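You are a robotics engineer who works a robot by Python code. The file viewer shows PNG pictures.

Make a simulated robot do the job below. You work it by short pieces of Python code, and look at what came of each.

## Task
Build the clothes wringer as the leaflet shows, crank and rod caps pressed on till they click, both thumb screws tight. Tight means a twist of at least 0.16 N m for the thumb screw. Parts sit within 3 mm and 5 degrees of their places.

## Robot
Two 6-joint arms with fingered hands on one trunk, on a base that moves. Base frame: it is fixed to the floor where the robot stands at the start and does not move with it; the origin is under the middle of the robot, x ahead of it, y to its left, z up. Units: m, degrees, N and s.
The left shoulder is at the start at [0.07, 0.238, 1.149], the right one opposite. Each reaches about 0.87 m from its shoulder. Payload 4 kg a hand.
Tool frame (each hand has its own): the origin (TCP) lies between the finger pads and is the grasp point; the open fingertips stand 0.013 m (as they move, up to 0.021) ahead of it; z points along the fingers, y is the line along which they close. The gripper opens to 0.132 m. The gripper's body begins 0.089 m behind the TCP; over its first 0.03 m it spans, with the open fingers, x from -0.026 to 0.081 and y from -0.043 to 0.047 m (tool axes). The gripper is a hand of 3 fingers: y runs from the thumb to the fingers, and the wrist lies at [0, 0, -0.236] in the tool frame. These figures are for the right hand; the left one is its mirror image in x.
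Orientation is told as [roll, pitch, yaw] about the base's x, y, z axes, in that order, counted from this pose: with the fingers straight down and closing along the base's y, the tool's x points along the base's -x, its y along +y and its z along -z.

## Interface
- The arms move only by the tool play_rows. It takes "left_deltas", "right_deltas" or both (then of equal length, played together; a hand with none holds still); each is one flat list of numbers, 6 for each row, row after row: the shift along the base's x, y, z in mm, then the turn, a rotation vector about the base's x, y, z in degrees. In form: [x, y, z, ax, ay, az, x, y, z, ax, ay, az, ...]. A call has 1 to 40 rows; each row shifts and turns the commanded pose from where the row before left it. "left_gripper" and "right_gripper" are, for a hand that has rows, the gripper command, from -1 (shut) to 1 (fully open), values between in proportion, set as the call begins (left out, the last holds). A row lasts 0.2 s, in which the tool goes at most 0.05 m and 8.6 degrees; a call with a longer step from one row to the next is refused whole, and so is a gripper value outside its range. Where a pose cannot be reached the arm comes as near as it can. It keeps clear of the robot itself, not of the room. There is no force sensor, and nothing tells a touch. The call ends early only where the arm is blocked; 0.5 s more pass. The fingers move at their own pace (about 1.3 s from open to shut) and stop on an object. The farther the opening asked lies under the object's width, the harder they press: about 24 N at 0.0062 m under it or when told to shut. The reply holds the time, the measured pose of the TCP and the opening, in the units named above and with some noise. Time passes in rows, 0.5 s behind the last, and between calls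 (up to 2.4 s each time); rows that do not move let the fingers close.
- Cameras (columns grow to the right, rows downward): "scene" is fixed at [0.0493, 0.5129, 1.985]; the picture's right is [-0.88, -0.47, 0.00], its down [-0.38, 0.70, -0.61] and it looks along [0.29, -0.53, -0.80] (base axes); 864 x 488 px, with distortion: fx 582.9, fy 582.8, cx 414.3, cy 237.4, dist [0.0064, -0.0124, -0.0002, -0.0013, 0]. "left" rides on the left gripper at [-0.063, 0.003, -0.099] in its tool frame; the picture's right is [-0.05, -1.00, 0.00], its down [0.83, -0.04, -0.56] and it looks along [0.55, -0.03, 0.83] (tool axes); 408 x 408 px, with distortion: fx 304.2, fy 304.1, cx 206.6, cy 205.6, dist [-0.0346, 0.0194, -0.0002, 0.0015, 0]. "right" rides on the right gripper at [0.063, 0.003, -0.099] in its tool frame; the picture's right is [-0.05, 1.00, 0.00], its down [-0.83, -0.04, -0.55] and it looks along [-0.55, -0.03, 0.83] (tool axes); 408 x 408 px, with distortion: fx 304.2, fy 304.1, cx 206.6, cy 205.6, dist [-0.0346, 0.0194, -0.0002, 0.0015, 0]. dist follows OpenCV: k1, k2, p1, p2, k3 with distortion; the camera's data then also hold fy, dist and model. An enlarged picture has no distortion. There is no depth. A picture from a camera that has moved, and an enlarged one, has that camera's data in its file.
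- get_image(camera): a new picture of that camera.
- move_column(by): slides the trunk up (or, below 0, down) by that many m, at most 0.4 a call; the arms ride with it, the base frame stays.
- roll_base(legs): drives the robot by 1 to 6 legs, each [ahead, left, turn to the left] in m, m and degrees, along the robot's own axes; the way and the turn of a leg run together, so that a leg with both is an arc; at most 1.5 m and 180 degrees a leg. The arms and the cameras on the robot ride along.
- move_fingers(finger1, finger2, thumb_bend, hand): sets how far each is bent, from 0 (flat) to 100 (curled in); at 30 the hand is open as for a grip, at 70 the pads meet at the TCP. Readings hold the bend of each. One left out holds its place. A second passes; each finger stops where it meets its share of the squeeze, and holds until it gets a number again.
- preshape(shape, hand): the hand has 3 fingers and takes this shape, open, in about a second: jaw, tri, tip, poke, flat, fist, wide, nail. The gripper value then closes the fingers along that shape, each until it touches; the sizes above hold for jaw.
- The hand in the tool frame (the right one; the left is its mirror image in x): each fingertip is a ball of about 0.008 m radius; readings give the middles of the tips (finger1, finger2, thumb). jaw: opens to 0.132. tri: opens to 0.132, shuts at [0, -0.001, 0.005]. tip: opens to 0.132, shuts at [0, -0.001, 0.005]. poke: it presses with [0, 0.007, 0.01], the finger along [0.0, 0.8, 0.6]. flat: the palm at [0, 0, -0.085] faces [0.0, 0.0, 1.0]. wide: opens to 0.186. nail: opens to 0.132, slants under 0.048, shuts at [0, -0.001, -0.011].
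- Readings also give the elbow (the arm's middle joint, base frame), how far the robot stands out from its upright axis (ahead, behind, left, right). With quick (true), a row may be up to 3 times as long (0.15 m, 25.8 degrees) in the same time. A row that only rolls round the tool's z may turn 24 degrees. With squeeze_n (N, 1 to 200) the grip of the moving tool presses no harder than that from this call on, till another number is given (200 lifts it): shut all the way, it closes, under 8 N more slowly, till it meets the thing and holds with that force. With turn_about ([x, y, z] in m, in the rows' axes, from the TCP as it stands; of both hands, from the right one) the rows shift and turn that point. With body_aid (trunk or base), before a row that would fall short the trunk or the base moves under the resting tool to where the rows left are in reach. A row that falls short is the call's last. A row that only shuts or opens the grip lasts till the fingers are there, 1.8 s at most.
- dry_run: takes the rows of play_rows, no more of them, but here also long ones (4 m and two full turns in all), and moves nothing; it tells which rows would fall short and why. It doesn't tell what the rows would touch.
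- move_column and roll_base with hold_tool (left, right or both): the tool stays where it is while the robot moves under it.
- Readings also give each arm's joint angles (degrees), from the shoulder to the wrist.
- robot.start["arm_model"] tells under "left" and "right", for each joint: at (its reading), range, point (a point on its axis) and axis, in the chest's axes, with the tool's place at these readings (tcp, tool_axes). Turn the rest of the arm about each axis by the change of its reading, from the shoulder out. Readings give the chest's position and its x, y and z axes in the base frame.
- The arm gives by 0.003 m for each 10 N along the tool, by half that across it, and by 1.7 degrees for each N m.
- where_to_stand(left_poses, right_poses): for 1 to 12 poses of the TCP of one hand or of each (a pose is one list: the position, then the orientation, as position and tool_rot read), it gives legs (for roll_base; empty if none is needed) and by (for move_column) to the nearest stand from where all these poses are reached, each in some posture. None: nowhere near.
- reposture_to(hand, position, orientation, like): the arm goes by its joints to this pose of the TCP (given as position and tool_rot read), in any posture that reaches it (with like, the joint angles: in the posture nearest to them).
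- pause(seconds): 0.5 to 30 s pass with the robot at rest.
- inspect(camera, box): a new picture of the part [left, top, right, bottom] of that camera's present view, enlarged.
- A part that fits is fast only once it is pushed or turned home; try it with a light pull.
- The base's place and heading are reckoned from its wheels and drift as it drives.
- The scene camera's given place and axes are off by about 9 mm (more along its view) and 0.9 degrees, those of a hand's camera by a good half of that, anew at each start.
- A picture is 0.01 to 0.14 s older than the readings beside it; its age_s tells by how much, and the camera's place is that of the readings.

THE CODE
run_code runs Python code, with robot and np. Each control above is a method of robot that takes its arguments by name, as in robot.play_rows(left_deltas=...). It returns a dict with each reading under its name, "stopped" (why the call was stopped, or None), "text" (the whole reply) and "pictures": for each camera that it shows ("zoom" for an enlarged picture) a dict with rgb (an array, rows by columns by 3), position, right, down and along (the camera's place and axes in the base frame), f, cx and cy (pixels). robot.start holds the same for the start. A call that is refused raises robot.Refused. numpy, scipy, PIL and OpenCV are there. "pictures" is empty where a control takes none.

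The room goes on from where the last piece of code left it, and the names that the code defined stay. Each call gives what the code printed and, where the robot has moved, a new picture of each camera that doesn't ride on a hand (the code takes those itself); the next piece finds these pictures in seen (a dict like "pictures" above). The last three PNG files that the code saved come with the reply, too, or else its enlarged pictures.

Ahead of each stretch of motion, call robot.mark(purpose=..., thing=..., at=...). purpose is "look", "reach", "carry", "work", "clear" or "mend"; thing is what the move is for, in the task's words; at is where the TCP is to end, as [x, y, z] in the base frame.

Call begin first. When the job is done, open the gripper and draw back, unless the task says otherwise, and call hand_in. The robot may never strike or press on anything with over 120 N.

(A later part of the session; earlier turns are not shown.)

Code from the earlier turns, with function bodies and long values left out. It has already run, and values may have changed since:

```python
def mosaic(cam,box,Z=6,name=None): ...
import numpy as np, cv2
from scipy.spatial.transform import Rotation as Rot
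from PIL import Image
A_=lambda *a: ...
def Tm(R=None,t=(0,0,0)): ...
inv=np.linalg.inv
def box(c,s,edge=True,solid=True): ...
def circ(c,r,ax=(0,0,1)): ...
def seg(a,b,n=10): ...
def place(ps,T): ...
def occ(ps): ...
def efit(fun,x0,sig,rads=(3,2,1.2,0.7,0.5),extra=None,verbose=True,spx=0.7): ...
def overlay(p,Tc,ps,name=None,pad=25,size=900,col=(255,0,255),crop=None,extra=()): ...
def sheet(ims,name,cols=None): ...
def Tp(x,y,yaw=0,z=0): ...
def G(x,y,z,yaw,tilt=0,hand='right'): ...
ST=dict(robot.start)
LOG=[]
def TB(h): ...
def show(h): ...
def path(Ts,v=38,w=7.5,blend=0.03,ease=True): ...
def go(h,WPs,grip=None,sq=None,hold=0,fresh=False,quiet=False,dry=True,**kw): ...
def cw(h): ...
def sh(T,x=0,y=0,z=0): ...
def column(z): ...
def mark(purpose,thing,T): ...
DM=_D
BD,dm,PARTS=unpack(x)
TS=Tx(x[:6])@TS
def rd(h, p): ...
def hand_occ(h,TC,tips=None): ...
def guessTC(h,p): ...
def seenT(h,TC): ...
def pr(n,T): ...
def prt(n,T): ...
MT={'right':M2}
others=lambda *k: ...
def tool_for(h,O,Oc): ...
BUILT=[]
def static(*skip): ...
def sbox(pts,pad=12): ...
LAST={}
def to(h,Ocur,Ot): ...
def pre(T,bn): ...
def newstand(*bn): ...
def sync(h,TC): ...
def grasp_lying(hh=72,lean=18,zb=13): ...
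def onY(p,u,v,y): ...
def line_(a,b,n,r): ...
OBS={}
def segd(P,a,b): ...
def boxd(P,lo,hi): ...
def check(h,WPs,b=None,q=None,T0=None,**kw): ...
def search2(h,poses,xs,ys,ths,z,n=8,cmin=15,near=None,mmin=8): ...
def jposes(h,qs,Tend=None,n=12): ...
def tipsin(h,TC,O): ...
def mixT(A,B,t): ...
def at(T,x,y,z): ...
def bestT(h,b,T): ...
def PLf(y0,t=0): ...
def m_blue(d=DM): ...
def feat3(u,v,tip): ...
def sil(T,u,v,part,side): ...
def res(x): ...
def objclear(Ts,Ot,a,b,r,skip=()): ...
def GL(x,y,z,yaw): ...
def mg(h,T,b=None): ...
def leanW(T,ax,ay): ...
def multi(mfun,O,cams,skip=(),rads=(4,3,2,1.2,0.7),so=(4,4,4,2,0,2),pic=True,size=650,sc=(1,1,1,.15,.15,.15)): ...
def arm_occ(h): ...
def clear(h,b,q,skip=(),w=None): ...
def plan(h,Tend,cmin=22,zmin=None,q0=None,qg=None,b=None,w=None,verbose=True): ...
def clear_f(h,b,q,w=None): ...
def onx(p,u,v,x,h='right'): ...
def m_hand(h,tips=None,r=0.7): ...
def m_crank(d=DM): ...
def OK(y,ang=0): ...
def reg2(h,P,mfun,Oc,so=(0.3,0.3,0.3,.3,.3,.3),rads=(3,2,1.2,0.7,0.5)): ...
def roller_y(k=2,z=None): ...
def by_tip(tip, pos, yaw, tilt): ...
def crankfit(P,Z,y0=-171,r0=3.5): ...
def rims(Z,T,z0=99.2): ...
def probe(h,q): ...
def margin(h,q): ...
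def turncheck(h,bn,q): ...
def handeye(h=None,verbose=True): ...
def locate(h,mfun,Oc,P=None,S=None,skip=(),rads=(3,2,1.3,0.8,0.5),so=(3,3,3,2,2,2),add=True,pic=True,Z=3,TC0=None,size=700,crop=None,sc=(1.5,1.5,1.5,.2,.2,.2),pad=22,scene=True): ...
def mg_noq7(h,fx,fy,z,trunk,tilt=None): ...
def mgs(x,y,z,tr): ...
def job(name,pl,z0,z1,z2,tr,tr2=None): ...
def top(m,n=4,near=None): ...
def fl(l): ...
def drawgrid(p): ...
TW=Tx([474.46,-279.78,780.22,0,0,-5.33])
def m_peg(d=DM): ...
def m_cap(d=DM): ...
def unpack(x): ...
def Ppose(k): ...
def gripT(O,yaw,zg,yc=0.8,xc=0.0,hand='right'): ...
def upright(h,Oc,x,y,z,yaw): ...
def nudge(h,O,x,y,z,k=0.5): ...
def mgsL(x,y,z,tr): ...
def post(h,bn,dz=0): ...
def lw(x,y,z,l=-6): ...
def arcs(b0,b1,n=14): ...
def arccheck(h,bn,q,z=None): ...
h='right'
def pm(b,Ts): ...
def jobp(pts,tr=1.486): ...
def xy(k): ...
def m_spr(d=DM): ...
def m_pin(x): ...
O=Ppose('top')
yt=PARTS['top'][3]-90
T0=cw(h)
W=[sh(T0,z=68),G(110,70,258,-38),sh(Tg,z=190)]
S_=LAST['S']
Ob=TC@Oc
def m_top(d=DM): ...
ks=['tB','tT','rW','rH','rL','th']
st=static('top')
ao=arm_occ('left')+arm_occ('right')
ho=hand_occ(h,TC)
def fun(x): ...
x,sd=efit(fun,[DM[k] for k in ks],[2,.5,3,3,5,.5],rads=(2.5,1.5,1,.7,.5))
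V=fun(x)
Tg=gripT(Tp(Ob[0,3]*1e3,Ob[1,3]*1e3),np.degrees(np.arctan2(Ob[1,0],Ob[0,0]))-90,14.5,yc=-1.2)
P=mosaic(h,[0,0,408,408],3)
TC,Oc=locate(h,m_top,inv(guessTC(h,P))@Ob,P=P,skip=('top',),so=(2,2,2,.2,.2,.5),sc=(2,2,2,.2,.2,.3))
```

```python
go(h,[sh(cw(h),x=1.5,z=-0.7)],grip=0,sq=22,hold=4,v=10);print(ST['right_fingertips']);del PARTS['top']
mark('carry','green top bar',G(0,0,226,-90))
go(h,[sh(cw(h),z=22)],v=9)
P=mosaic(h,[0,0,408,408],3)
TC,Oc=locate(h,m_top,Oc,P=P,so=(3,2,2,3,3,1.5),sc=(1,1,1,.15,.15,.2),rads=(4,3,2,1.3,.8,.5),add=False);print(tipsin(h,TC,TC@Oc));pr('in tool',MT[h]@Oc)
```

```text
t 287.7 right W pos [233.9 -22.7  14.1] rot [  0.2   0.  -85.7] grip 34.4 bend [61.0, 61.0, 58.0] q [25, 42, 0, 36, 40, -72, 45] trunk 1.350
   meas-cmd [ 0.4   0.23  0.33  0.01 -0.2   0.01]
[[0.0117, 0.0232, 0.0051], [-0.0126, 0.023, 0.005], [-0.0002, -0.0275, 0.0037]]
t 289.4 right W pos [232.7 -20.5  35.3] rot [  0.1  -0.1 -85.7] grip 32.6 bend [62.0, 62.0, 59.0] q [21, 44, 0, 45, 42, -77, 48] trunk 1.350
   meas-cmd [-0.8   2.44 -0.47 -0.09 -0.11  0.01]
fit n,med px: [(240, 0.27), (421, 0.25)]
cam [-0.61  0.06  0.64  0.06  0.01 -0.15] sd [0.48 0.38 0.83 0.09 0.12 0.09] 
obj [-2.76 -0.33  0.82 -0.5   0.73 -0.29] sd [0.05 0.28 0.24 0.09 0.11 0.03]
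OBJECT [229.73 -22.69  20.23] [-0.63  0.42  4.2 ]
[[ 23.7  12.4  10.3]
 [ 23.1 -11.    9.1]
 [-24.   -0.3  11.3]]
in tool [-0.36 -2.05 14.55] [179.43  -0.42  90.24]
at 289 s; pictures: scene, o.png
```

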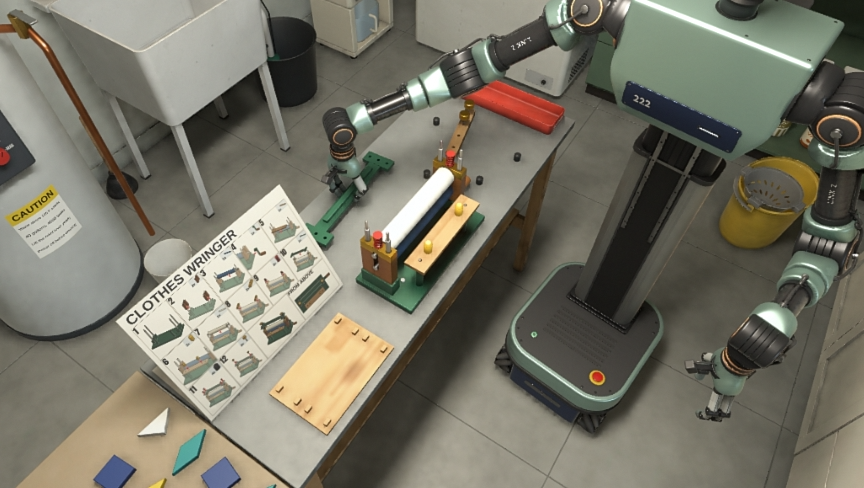

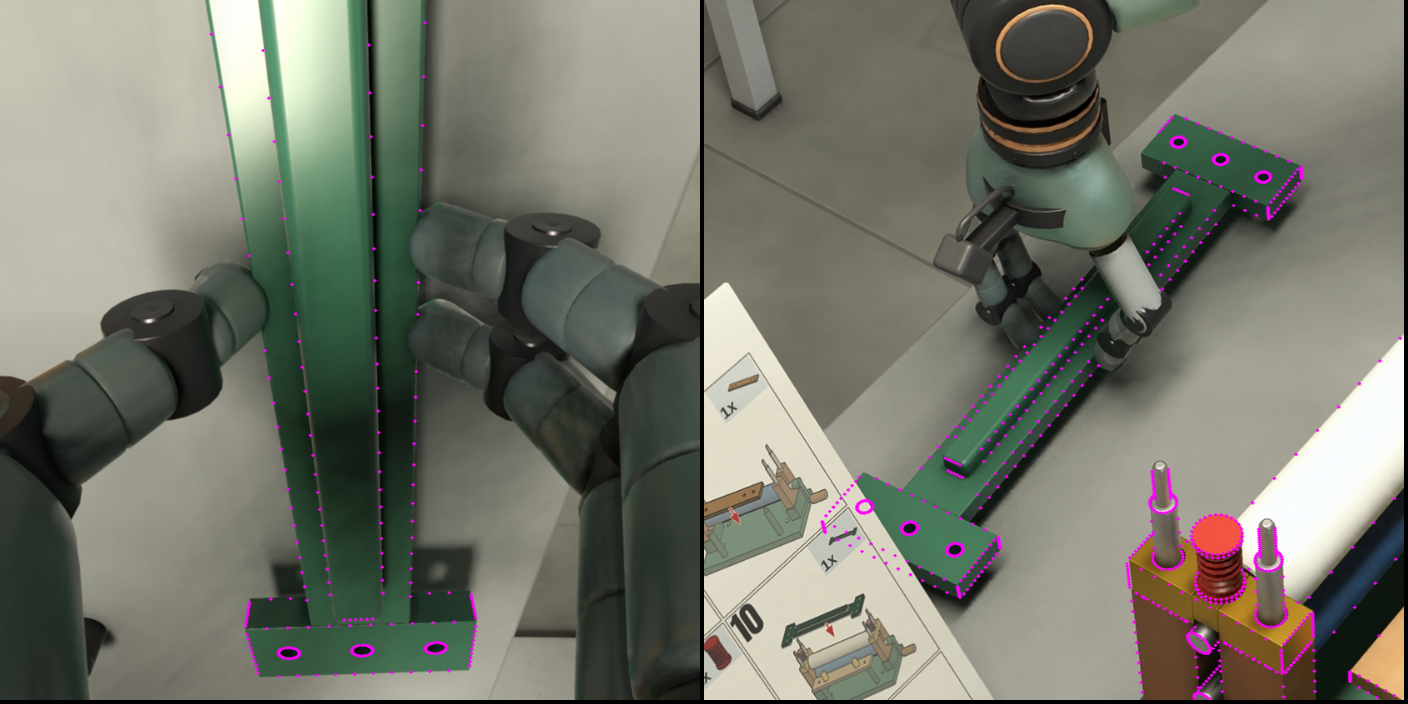

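```python
column(1.49);show(h)
P=mosaic(h,[0,0,408,408],3)
TC,Oc=locate(h,m_top,Oc,P=P,so=(1,1,1,1.5,1.5,.7),sc=(2,2,2,.15,.15,.2),rads=(4,3,2,1.3,.8,.5),add=False);print(tipsin(h,TC,TC@Oc));pr('in tool',MT[h]@Oc)
Th=tool_for(h,Tp(0,0,0,247),Oc);prt('Th',Th)
W=[G(190,-15,240,-87),G(120,-5,276,-89),sh(Th,x=8,z=13),Th]
q1=check(h,W,v=30,blend=0.015)
Ts=path([TB(h)]+[TW@T for T in W],v=30,blend=0.015);Ot=MT[h]@Oc
for s in (-1,1): print(objclear(Ts,Ot,(-38,s*150,6),(38,s*150,6),7))
print(objclear(Ts,Ot,(-40,165,6),(40,165,6),7))
```

```text
t 291.7 right W pos [232.4 -21.9 175.1] rot [  0.   -0.1 -85.7] grip 32.6 bend [62.0, 62.0, 59.0] q [21, 44, 0, 45, 42, -77, 49] trunk 1.490
fit n,med px: [(394, 0.41), (464, 0.27)]
cam [-1.54 -0.22  0.06  0.06 -0.06 -0.16] sd [0.45 0.28 0.48 0.04 0.09 0.06] 
obj [-0.02  0.11 -0.08  0.18  0.02  0.  ] sd [0.05 0.28 0.19 0.06 0.11 0.02]
OBJECT [229.06 -22.24 159.76] [-0.43  0.54  4.15]
[[ 23.7  12.3  10.4]
 [ 23.1 -11.1   9.2]
 [-24.   -0.4  11.3]]
in tool [-0.25 -2.08 14.62] [179.61  -0.44  90.24]
Th [  1.96   0.16 261.64] [  0.44   0.39 -89.76]
rows 11 min margin 13 at row 9 [2, 38, 0, 103, 39, -102, 92] max step 10 end q [2, 36, 0, 103, 36, -102, 91] clearance ((78, 'fingers', 'white'), 10)
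[(147, 'pbR'), (135, 'pbR'), (122, 'rods'), (98, 'rods'), (74, 'rods'), (53, 'rods'), (32, 'rods'), (22, 'rods'), (21, 'rods'), (17, 'rods'), (7, 'rods')]
[(60, 'leaflet'), (58, 'leaflet'), (55, 'leaflet'), (50, 'leaflet'), (52, 'leaflet'), (48, 'rods'), (29, 'rods'), (20, 'rods'), (20, 'rods'), (16, 'rods'), (7, 'rods')]
[(45, 'leaflet'), (43, 'leaflet'), (40, 'leaflet'), (35, 'leaflet'), (39, 'leaflet'), (46, 'rods'), (29, 'rods'), (22, 'rods'), (23, 'rods'), (20, 'rods'), (12, 'rods')]
at 292 s; pictures: scene, o.png
```

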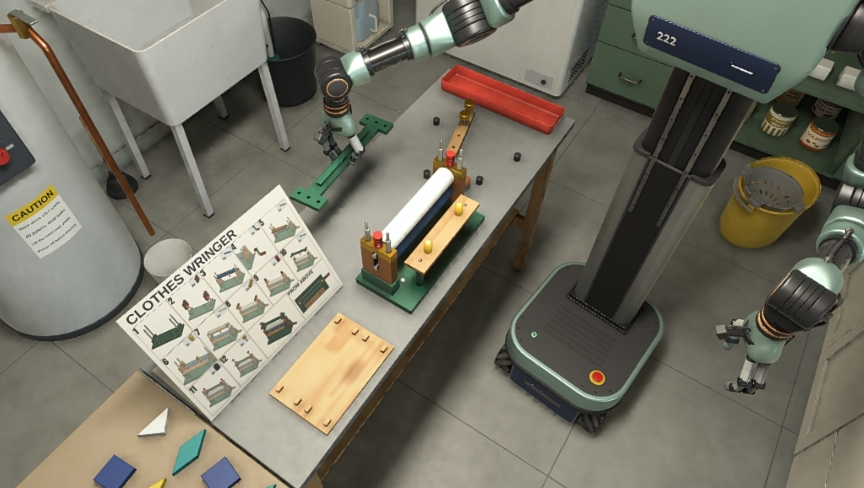

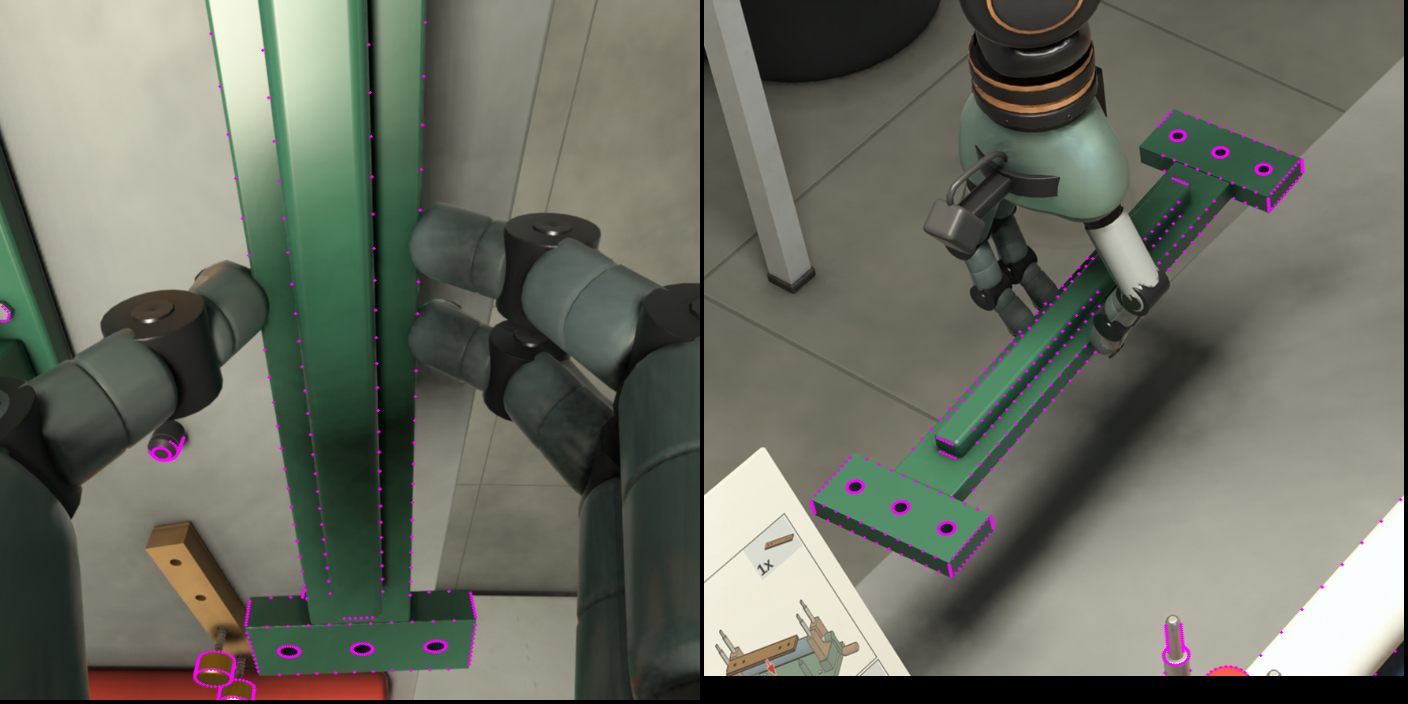

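```python
go(h,W,v=30,blend=0.015)
P=mosaic(h,[0,0,408,408],3)
TC,Oc=locate(h,m_top,Oc,P=P,so=(.5,.7,.5,.7,.7,.3),sc=(3,3,2,.25,.25,.4),rads=(4,3,2,1.3,.8,.5),size=850);pr('in tool',MT[h]@Oc)
```

```text
t 294.8 right W pos [  1.6   0.5 261.8] rot [  0.6   0.7 -89.7] grip 32.6 bend [62.0, 62.0, 59.0] q [2, 37, 0, 103, 37, -102, 91] trunk 1.490
   meas-cmd [-0.35  0.3   0.21  0.32 -0.15  0.06]
fit n,med px: [(548, 0.52), (411, 0.26)]
cam [ 0.86  0.21  0.23 -0.05 -0.08 -0.09] sd [0.16 0.26 0.26 0.05 0.04 0.05] 
obj [-0.01 -0.04 -0.27  0.24  0.09 -0.06] sd [0.05 0.24 0.18 0.06 0.11 0.02]
OBJECT [  0.23  -0.91 246.9 ] [0.39 0.14 0.01]
TW [ 469.31 -272.2   780.15   -5.  ] res [-0.32, 0.54, 0.01, 0.12, -0.05, -0.02]
in tool [-0.29 -2.02 14.89] [179.85  -0.54  90.3 ]
at 295 s; pictures: scene, o.png
```

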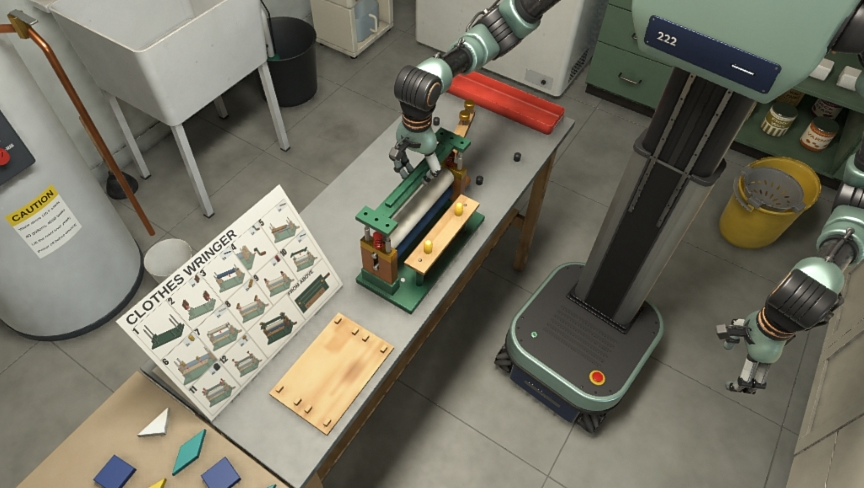

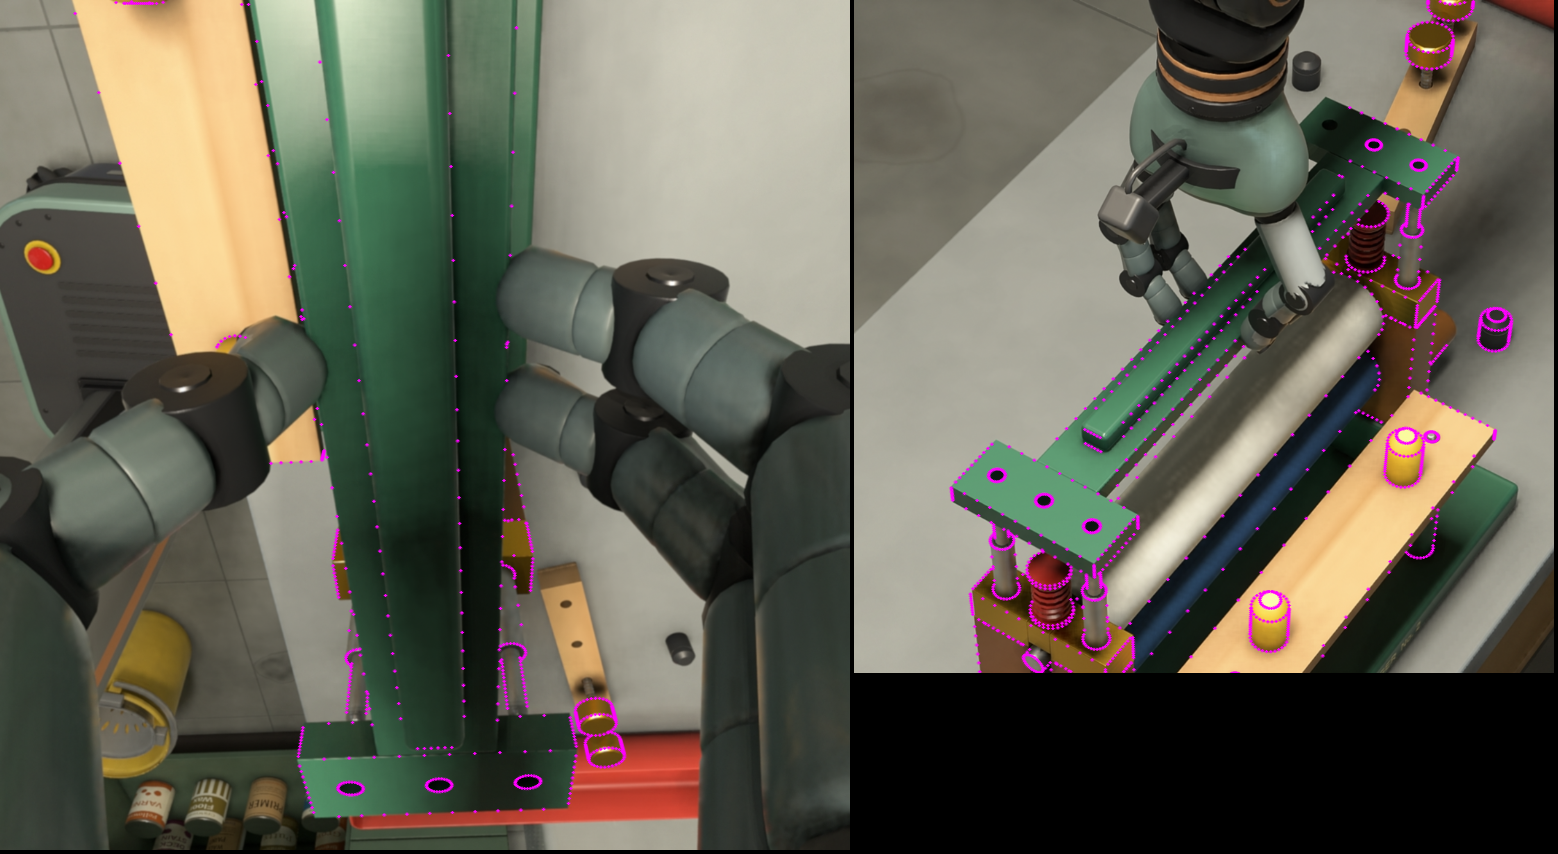

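```python
go(h,[to(h,TC@Oc,Tp(0,0.2,0,240.5))],v=4)
P=mosaic(h,[0,0,408,408],3)
TC,Oc=locate(h,m_top,Oc,P=P,so=(.3,.5,.3,.4,.4,.2),sc=(2,2,2,.2,.2,.3),size=850);pr('in tool',MT[h]@Oc)
```

```text
t 295.7 right W pos [  2.2   0.9 256. ] rot [  0.7   0.1 -89.8] grip 32.6 bend [62.0, 62.0, 59.0] q [2, 35, 0, 102, 35, -102, 90] trunk 1.490
   meas-cmd [ 0.47 -0.37  0.81  0.11 -0.12 -0.03]
fit n,med px: [(538, 0.47), (410, 0.28)]
cam [-0.05 -0.26  0.75 -0.07 -0.03 -0.09] sd [0.15 0.24 0.24 0.04 0.04 0.04] 
obj [-0.03  0.01 -0.15 -0.15 -0.07  0.05] sd [0.05 0.22 0.16 0.06 0.11 0.02]
OBJECT [  0.05  -0.04 240.13] [-0.28 -0.17  0.05]
TW [ 469.35 -272.16  780.14   -5.01] res [-0.26, -0.12, 0.69, 0.08, -0.06, -0.05]
in tool [-0.3  -2.04 15.07] [179.7   -0.47  90.26]
at 296 s; pictures: scene, o.png
```

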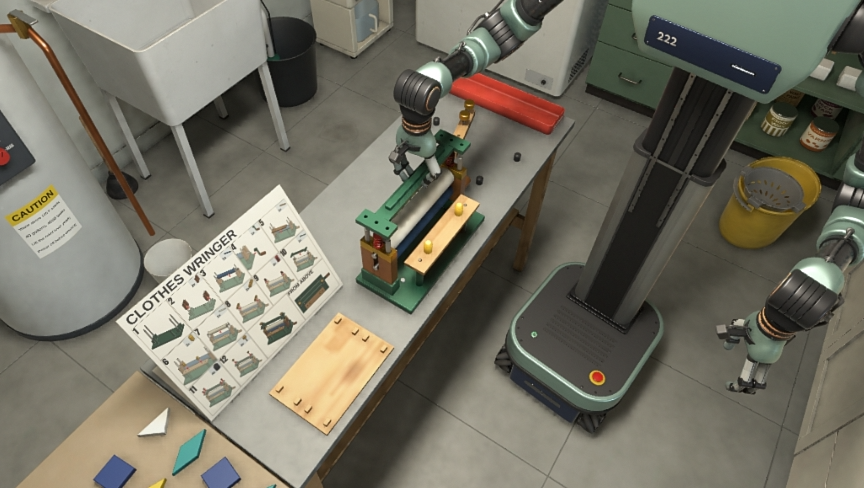

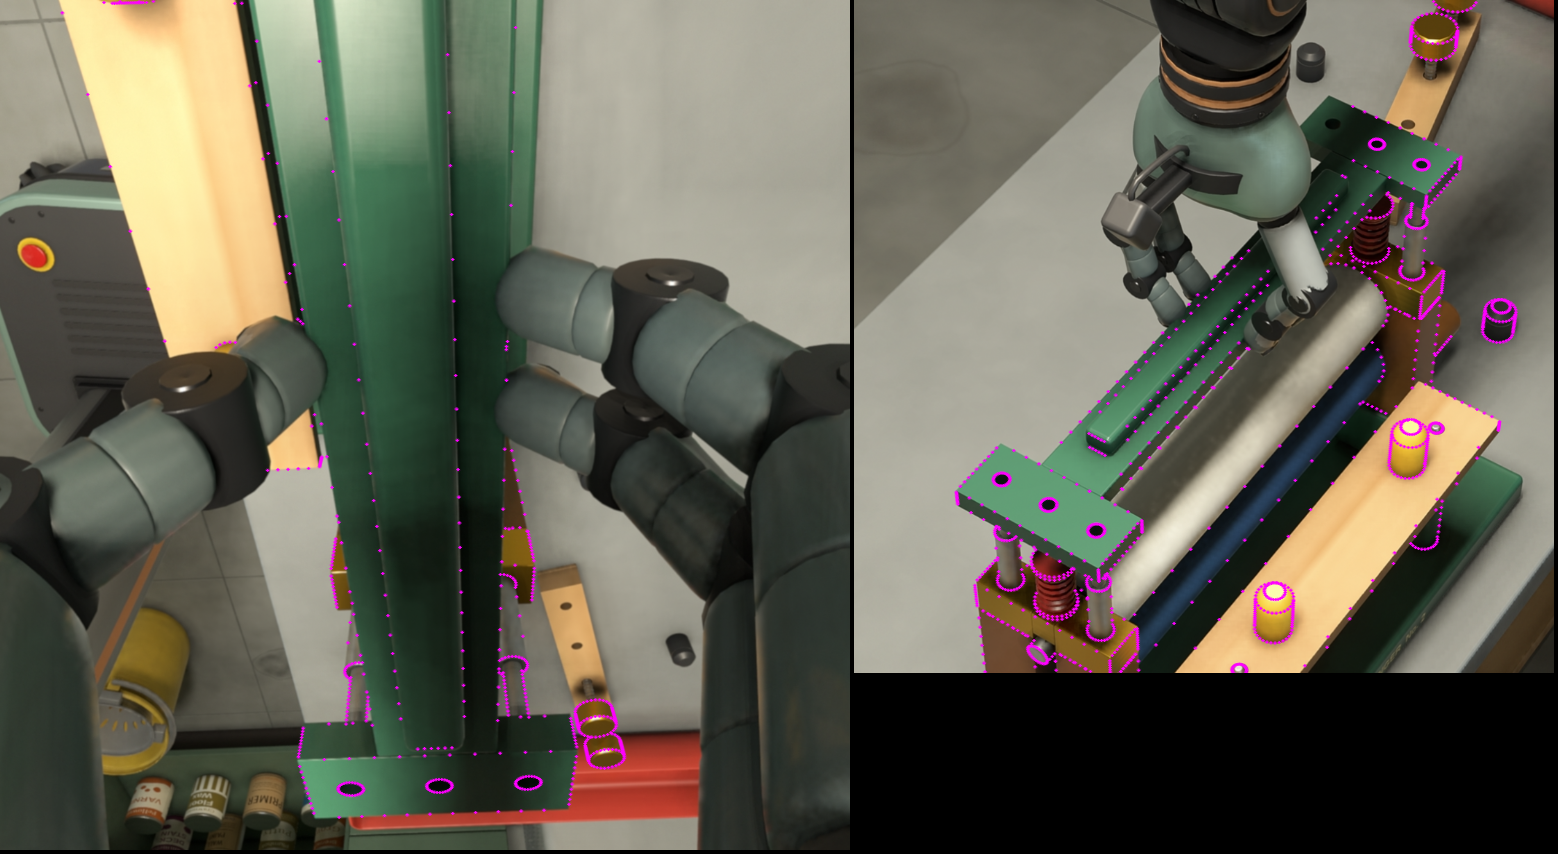

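```python
T=sh(cw(h),z=-14)
go(h,[T],v=3)
P=mosaic(h,[0,0,408,408],3)
TC,Oc=locate(h,m_top,Oc,P=P,so=(1,1,2,2,2,.7),sc=(2,2,2,.2,.2,.3),size=850,rads=(4,3,2,1.3,.8,.5));pr('in tool',MT[h]@Oc)
```

```text
t 297.2 right W pos [  2.2   0.2 241.7] rot [  0.7   0.1 -89.8] grip 32.6 bend [62.0, 62.0, 59.0] q [2, 34, 0, 101, 34, -100, 89] trunk 1.490
   meas-cmd [ 0.53 -1.06  0.41  0.11 -0.12 -0.03]
fit n,med px: [(524, 0.53), (404, 0.33)]
cam [-0.26 -0.05 -0.19  0.08 -0.05 -0.09] sd [0.18 0.25 0.27 0.05 0.05 0.05] 
obj [-0.04  0.12 -0.11  0.24 -0.    0.06] sd [0.05 0.25 0.2  0.06 0.13 0.02]
OBJECT [ -0.18  -0.04 226.42] [ 0.05 -0.17  0.11]
TW [ 469.36 -272.21  780.15   -5.01] res [0.26, -0.32, -0.05, 0.09, 0.08, -0.04]
in tool [-0.19 -2.11 15.18] [179.94  -0.47  90.19]
at 297 s; pictures: scene, o.png
```

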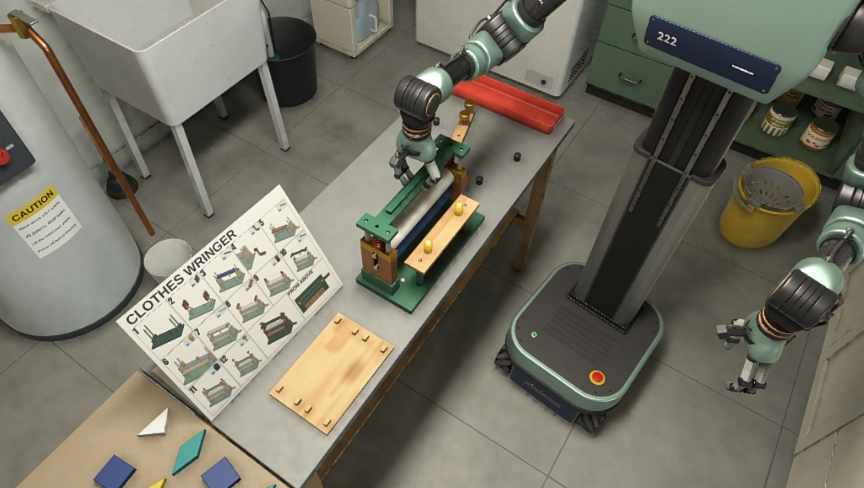

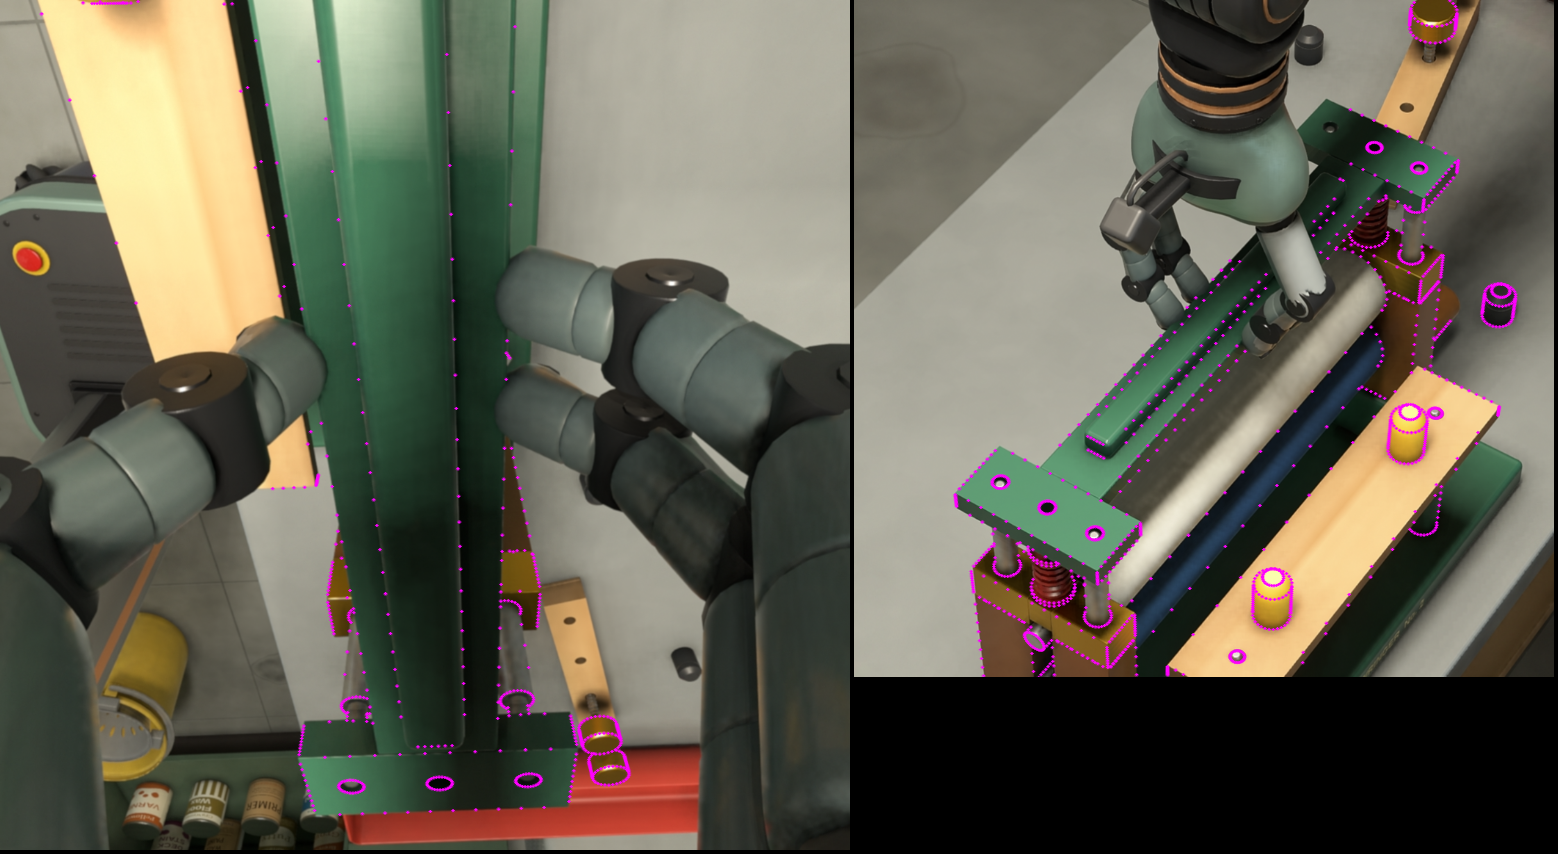

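```python
T=sh(cw(h),z=-17.5)
go(h,[T],v=4.5)
P=mosaic(h,[0,0,408,408],3)
TC,Oc=locate(h,m_top,Oc,P=P,so=(1,1,2,1,1,.5),sc=(2,2,2,.2,.2,.3),size=850,rads=(4,3,2,1.3,.8,.5));pr('in tool',MT[h]@Oc)
```

```text
t 298.6 right W pos [  0.5   0.9 227.1] rot [  0.7   0.2 -89.7] grip 32.6 bend [62.0, 62.0, 59.0] q [2, 32, 0, 98, 32, -98, 88] trunk 1.490
   meas-cmd [-1.23 -0.41  3.31  0.21 -0.12  0.07]
fit n,med px: [(505, 0.53), (384, 0.29)]
cam [ 0.23 -0.12  0.87 -0.01 -0.11 -0.18] sd [0.15 0.24 0.26 0.05 0.04 0.05] 
obj [-0.06 -0.02  0.34 -0.22  0.27 -0.17] sd [0.05 0.24 0.21 0.06 0.13 0.02]
OBJECT [ -0.79  -0.1  210.69] [-0.08  0.15 -0.  ]
TW [ 469.39 -272.16  780.14   -5.02] res [-0.35, -0.03, 0.76, 0.19, -0.0, -0.08]
in tool [-0.22 -2.15 14.86] [179.72  -0.74  90.36]
at 299 s; pictures: scene, o.png
```

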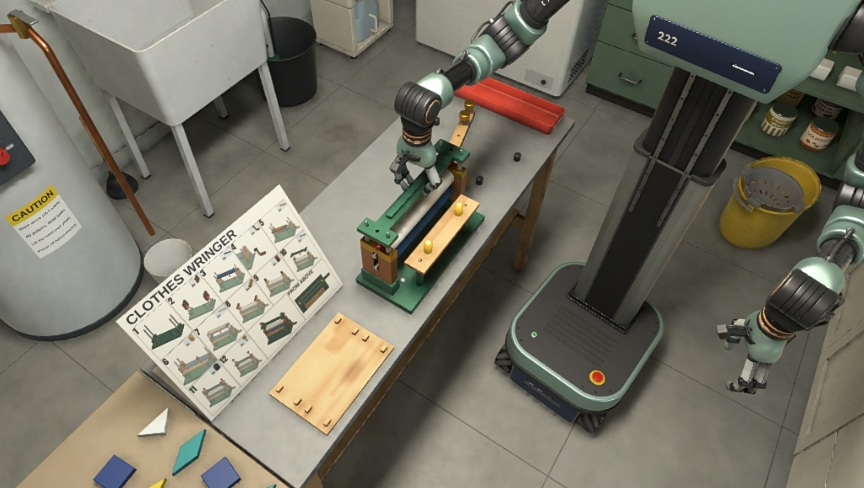

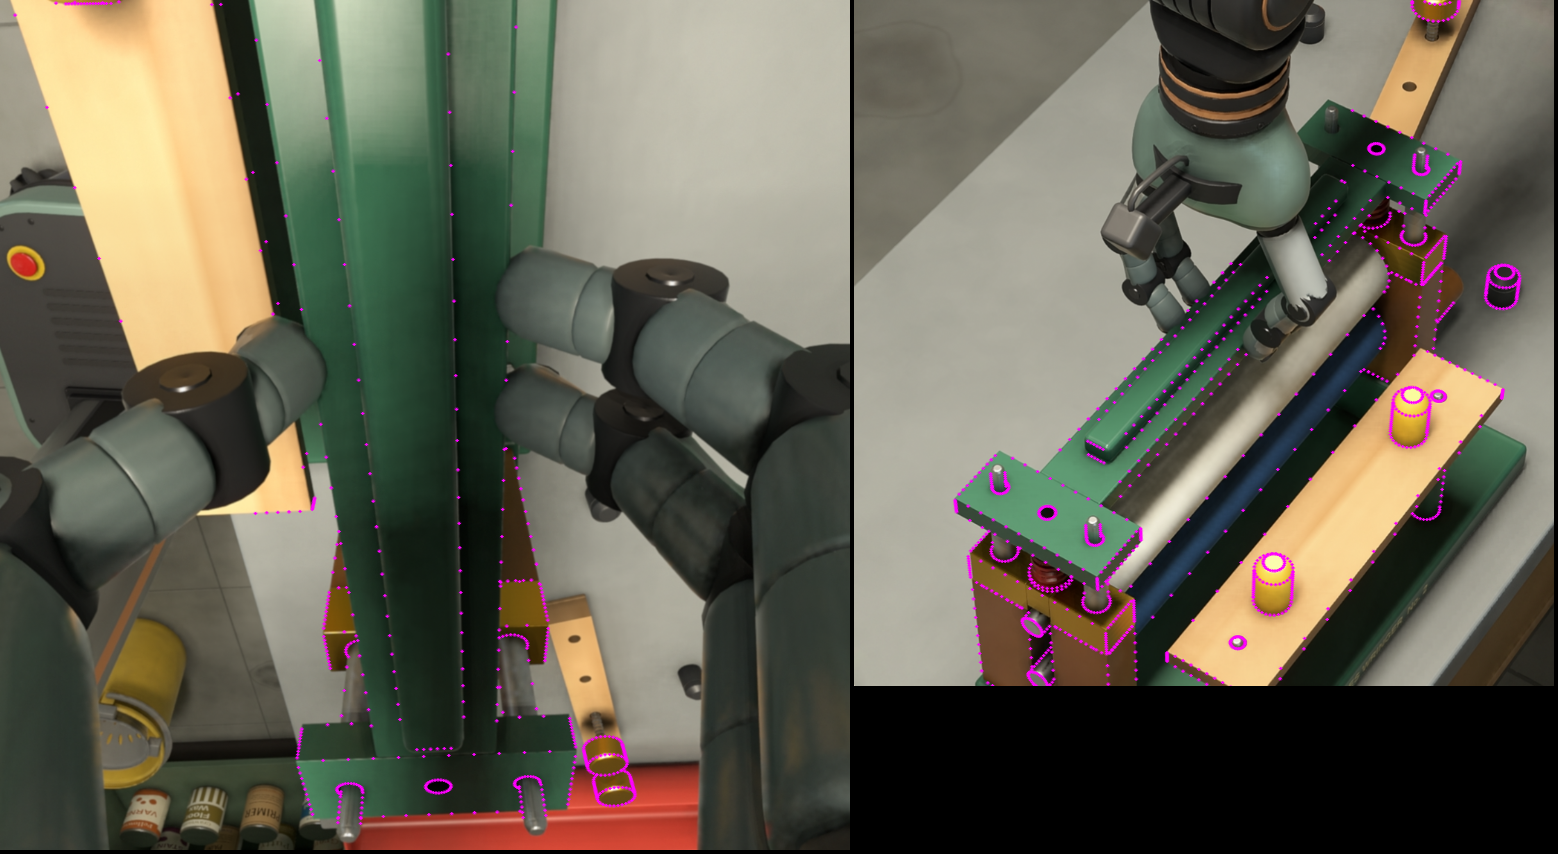

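```python
BUILT.append((m_top,Tp(-0.5,0,0,210.7)))
OBS['top']=np.array([[x,s*150+y,216,6] for s in (-1,1) for x in np.linspace(-37,37,7) for y in (-12,0,12)]+[[x,y,216,6] for y in np.linspace(-130,130,22) for x in (-12,12)]+[[0,y,224,8] for y in np.linspace(-103,103,18)],float)
T0=cw(h);O=Ppose('cap1');Tg=gripT(O,-90,21,yc=1.2)
W=[sh(T0,z=36),G(75,-50,250,-90),G(120,-180,135,-90),sh(Tg,z=55),sh(Tg,z=32)];q1=check(h,W,v=45,blend=0.018);check(h,[Tg],T0=W[-1],q=q1)
mark('clear','green top bar',W[0])
go(h,[sh(T0,z=3)],grip=52,hold=1,quiet=True)
mark('reach','black rod cap',Tg)
go(h,W,v=45,blend=0.018)
P=mosaic(h,[0,0,408,408],3)
TC,Oc=locate(h,m_cap,inv(guessTC(h,P))@O,P=P,skip=('cap1',),so=(2,2,1,.2,.2,0),sc=(2,2,2,.2,.2,.3));pr('in tool',MT[h]@Oc)
```

```text
rows 10 min margin 14 at row 0 [2, 34, 0, 101, 34, -101, 89] max step 10 end q [-28, 45, 0, 76, 51, -53, 72] clearance ((10, 'fingers', 'top'), 0)
rows 2 min margin 40 at row 0 [-26, 42, 0, 72, 50, -52, 69] max step 5 end q [-23, 39, 0, 67, 49, -51, 65] clearance ((30, 'wrist', 'top'), 1)
t 302.5 right W pos [ 107.1 -221.5   52. ] rot [ -0.1   0.2 -90. ] grip 52.2 bend [55.0, 54.0, 54.0] q [-29, 45, 0, 77, 52, -52, 72] trunk 1.490
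   meas-cmd [-1.54  0.47 -1.04  0.2   0.1   0.02]
fit n,med px: [(127, 0.39), (0, None)]
cam [ 0.96  1.31 -0.28 -0.09  0.05  0.09] sd [0.86 1.2  1.14 0.18 0.18 0.21] 
obj [-1.18  1.66 -0.54  0.   -0.    0.  ] sd [0.08 0.22 0.57 0.19 0.18 0.  ]
OBJECT [ 109.75 -221.54    0.51] [-0.09 -0.09 -0.05]
TW [ 469.37 -272.05  780.13   -5.02] res [-1.03, 0.9, -1.05, -0.08, -0.09, 0.05]
in tool [ 2.    1.02 52.69] [179.79   0.05  90.04]
at 302 s; pictures: scene, o.png
```

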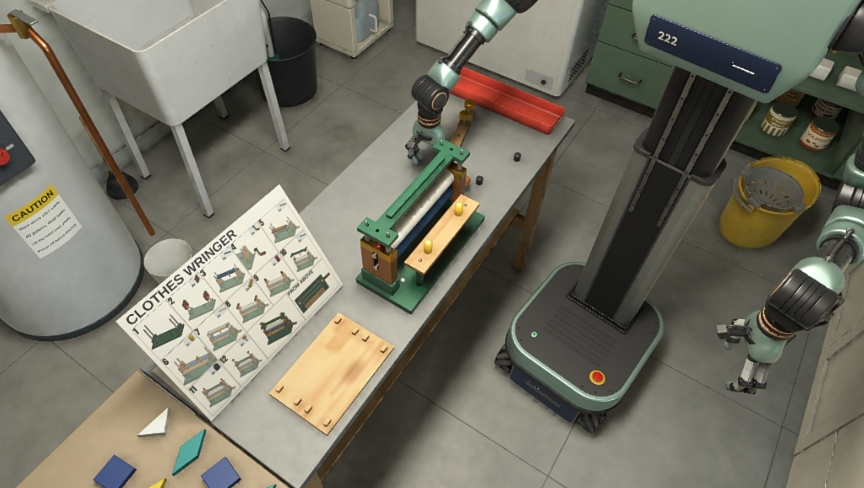

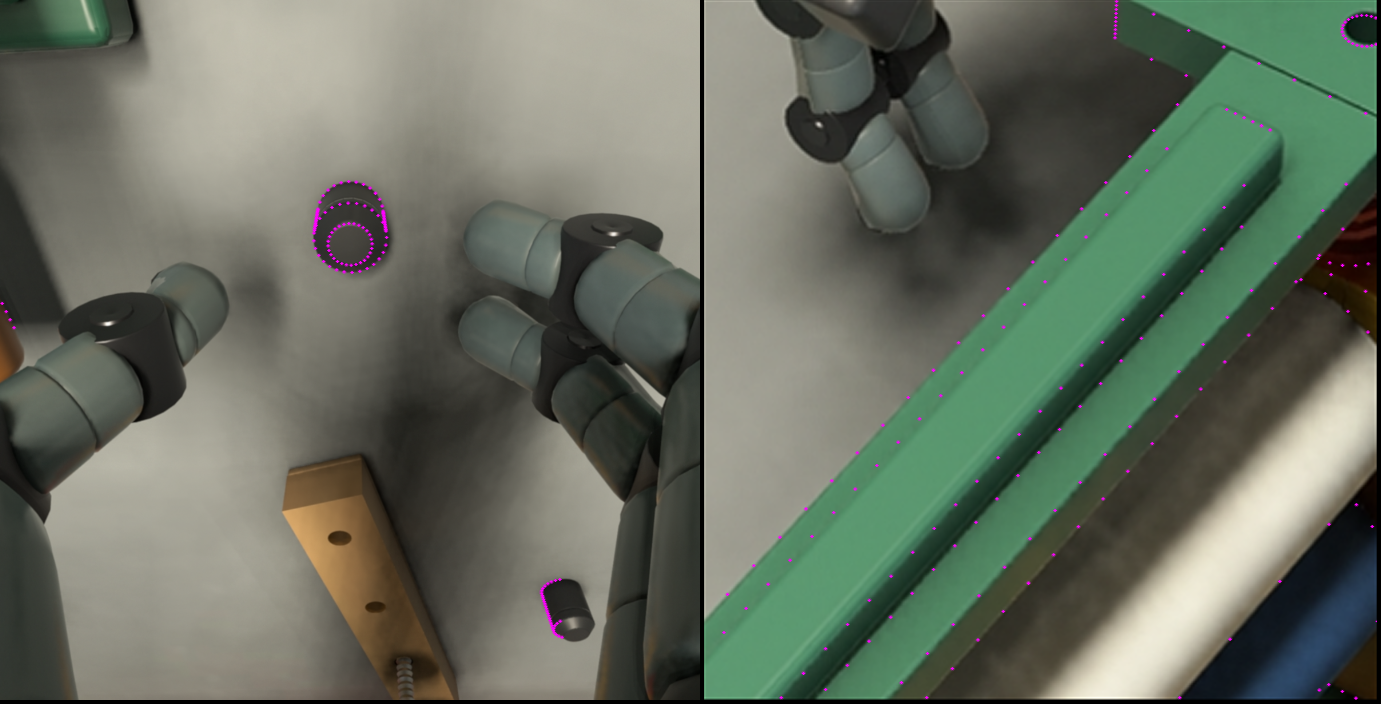

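```python
O=Tp(*( (TC@Oc)[:2,3]*1e3),0,0.2);sync(h,TC);Tg=gripT(O,-90,20,yc=1.2,xc=0.3)
go(h,[Tg],v=14,grip=40)
P=mosaic(h,[0,0,408,408],3)
TC,Oc=locate(h,m_cap,inv(guessTC(h,P))@O,P=P,skip=('cap1',),so=(2,2,1.5,.2,.2,0),sc=(2,2,1.5,.2,.2,.3),scene=False,crop=[300,250,950,750]);pr('in tool',MT[h]@Oc);print(tipsin(h,TC,TC@Oc))
```

```text
t 303.7 right W pos [ 107.6 -219.4   19.5] rot [ -0.1   0.1 -90. ] grip 39.7 bend [58.0, 58.0, 58.0] q [-23, 39, 0, 68, 49, -51, 66] trunk 1.490
   meas-cmd [-1.    2.47 -0.73  0.1   0.1   0.02]
fit n,med px: [(96, 0.7)]
cam [ 0.  0.  0. -0. -0.  0.] sd [2.  2.  1.5 0.2 0.2 0.3] 
obj [ 0.09  1.43  1.04 -0.02  0.01  0.  ] sd [0.06 0.22 0.4  0.19 0.17 0.  ]
OBJECT [ 109.85 -220.12    1.24] [-0.02  0.01 -0.  ]
TW [ 469.37 -272.05  780.13   -5.02] res [-0.0, 0.0, -0.0, 0.0, -0.0, 0.0]
in tool [ 0.22  1.87 17.75] [179.86  -0.04  90.03]
[[ 25.7  11.5  12. ]
 [ 25.4 -11.8  13. ]
 [-30.2  -0.5  13.2]]
at 304 s; pictures: scene, o.png
```

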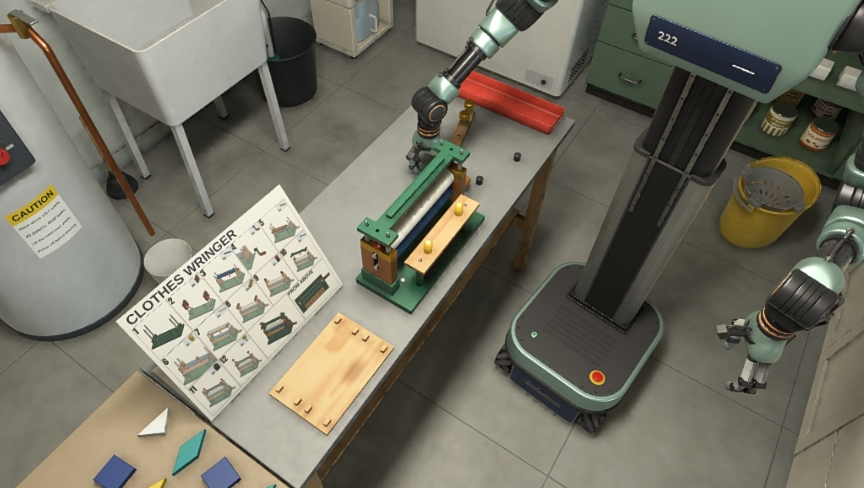

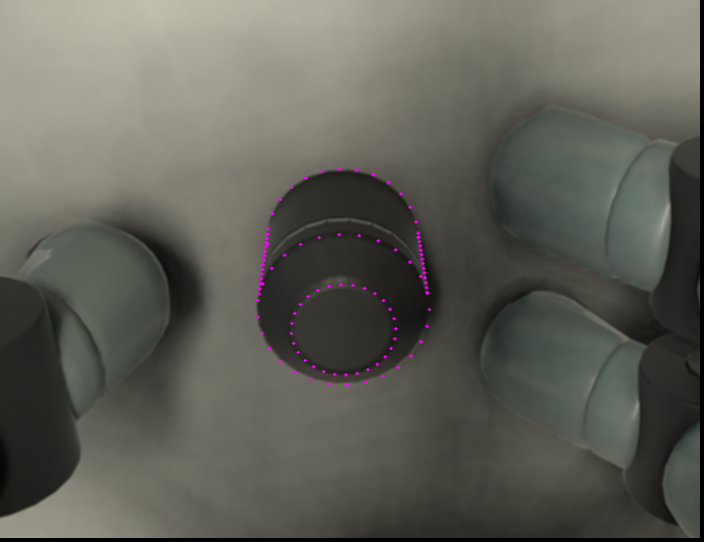

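```python
go(h,[sh(cw(h),z=1.4)],grip=0,sq=24,hold=4,v=10);print(ST['right_fingertips']);del PARTS['cap1']
mark('carry','black rod cap',G(28,150,242,-90))
go(h,[sh(cw(h),z=30)],v=15)
P=mosaic(h,[0,0,408,408],3)
Oc=inv(MT[h])@sh(MT[h]@Oc,z=1.5)
TC,Oc=locate(h,m_cap,Oc,P=P,so=(2,2,1.5,4,4,0),sc=(1,1,1,.2,.2,.3),scene=False,crop=[400,300,850,700],add=False);pr('in tool',MT[h]@Oc);print(tipsin(h,TC,TC@Oc))
```

```text
t 305.8 right W pos [ 108.1 -220.2   22.6] rot [  0.    0.2 -90.1] grip 9.7 bend [70.0, 67.0, 67.0] q [-23, 40, 0, 68, 49, -51, 66] trunk 1.490
   meas-cmd [-0.42  1.62  0.97  0.2  -0.   -0.08]
[[0.012, 0.0092, 0.0042], [-0.0118, 0.0138, 0.005], [-0.0001, -0.0131, 0.0035]]
t 307.0 right W pos [ 107.4 -220.1   51.5] rot [  0.    0.2 -90.1] grip 9.7 bend [70.0, 67.0, 67.0] q [-28, 45, 0, 77, 51, -52, 72] trunk 1.490
   meas-cmd [-1.14  1.76 -0.13  0.2  -0.   -0.08]
fit n,med px: [(49, 1.26)]
cam [ 0.42 -0.2   0.26  0.02  0.06  0.03] sd [0.76 0.95 0.91 0.2  0.18 0.29] 
obj [ 0.11 -0.12 -0.38 -0.27  2.6   0.  ] sd [0.42 0.6  0.75 0.89 1.14 0.  ]
OBJECT [ 109.47 -220.45   31.55] [-0.22  2.49 -0.09]
in tool [ 0.09  1.98 19.63] [179.58  -2.64  90.05]
[[  6.5  11.8  15.8]
 [ 11.1 -12.   15.1]
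 [-15.8  -0.3  15.4]]
at 307 s; pictures: scene, o.png
```

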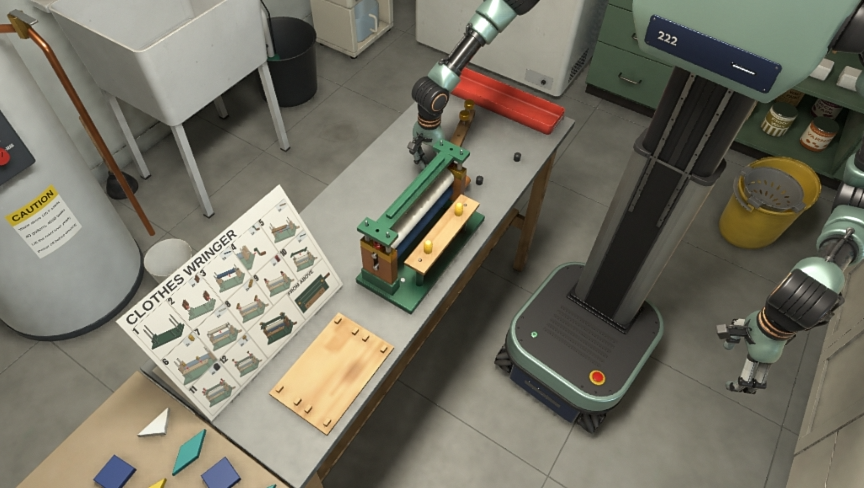

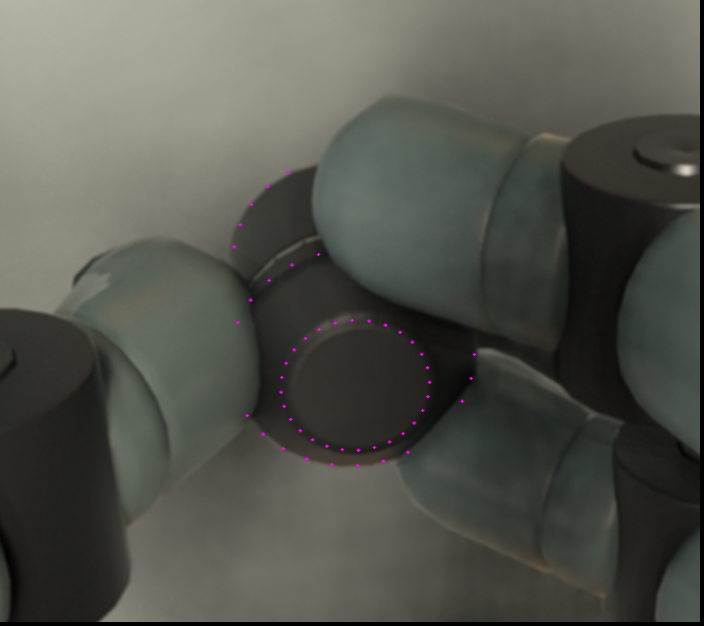

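```python
Oc=inv(MT[h])@Tm(Rot.from_euler('xyz',[179.6,-1.5,90],degrees=True).as_matrix(),A_(-0.9,2.0,21.3)/1e3)
Th=upright(h,Oc,28,150.3,249,-90);prt('Th',Th)
W=[G(128,-170,140,-90),G(112,10,240,-90),G(50,120,284,-90),Th]
q1=check(h,W,v=45,blend=0.015)
Ts=path([TB(h)]+[TW@T for T in W],v=45,blend=0.015);print(objclear(Ts,MT[h]@Oc,(0,0,8),(0,0,15),12))
go(h,W,v=45,blend=0.015)
P=mosaic(h,[0,0,408,408],3)
TC,Oc=locate(h,m_cap,Oc,P=P,so=(1.5,1,1.5,2,2,0),sc=(3,3,2,.25,.25,.4),rads=(4,3,2,1.3,.8,.5),pad=30);pr('in tool',MT[h]@Oc)
```

```text
Th [ 25.44 151.05 270.25] [  1.5    0.4  -89.99]
rows 12 min margin 13 at row 9 [27, 29, 0, 73, 26, -102, 75] max step 9 end q [35, 20, 0, 63, 15, -99, 74] clearance ((17, 'fingers', 'rods'), 11)
[(75, 'blkR'), (72, 'blkR'), (72, 'blkR'), (71, 'blkR'), (87, 'pbR'), (91, 'top'), (86, 'top'), (76, 'top'), (61, 'top'), (49, 'top'), (19, 'rods'), (6, 'rods')]
t 310.0 right W pos [ 24.5 153.5 269.6] rot [  1.6   0.3 -90.2] grip 9.3 bend [70.0, 67.0, 67.0] q [34, 20, 0, 65, 15, -99, 75] trunk 1.490
   meas-cmd [-0.96  2.44 -0.68 -0.1  -0.1  -0.18]
fit n,med px: [(1024, 0.77), (46, 1.1)]
cam [-0.05 -0.63  0.23 -0.11 -0.09 -0.2 ] sd [0.12 0.13 0.14 0.02 0.03 0.03] 
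obj [0.14 0.63 0.83 1.62 1.54 0.  ] sd [0.36 0.39 0.45 0.71 1.04 0.  ]
OBJECT [ 26.22 153.04 248.9 ] [1.49 1.63 0.08]
TW [ 469.38 -272.07  780.13   -5.03] res [0.19, -0.21, 0.42, 0.19, -0.1, -0.1]
in tool [-0.26  2.15 20.48] [-178.78   -3.04   89.99]
at 310 s; pictures: scene, o.png
```

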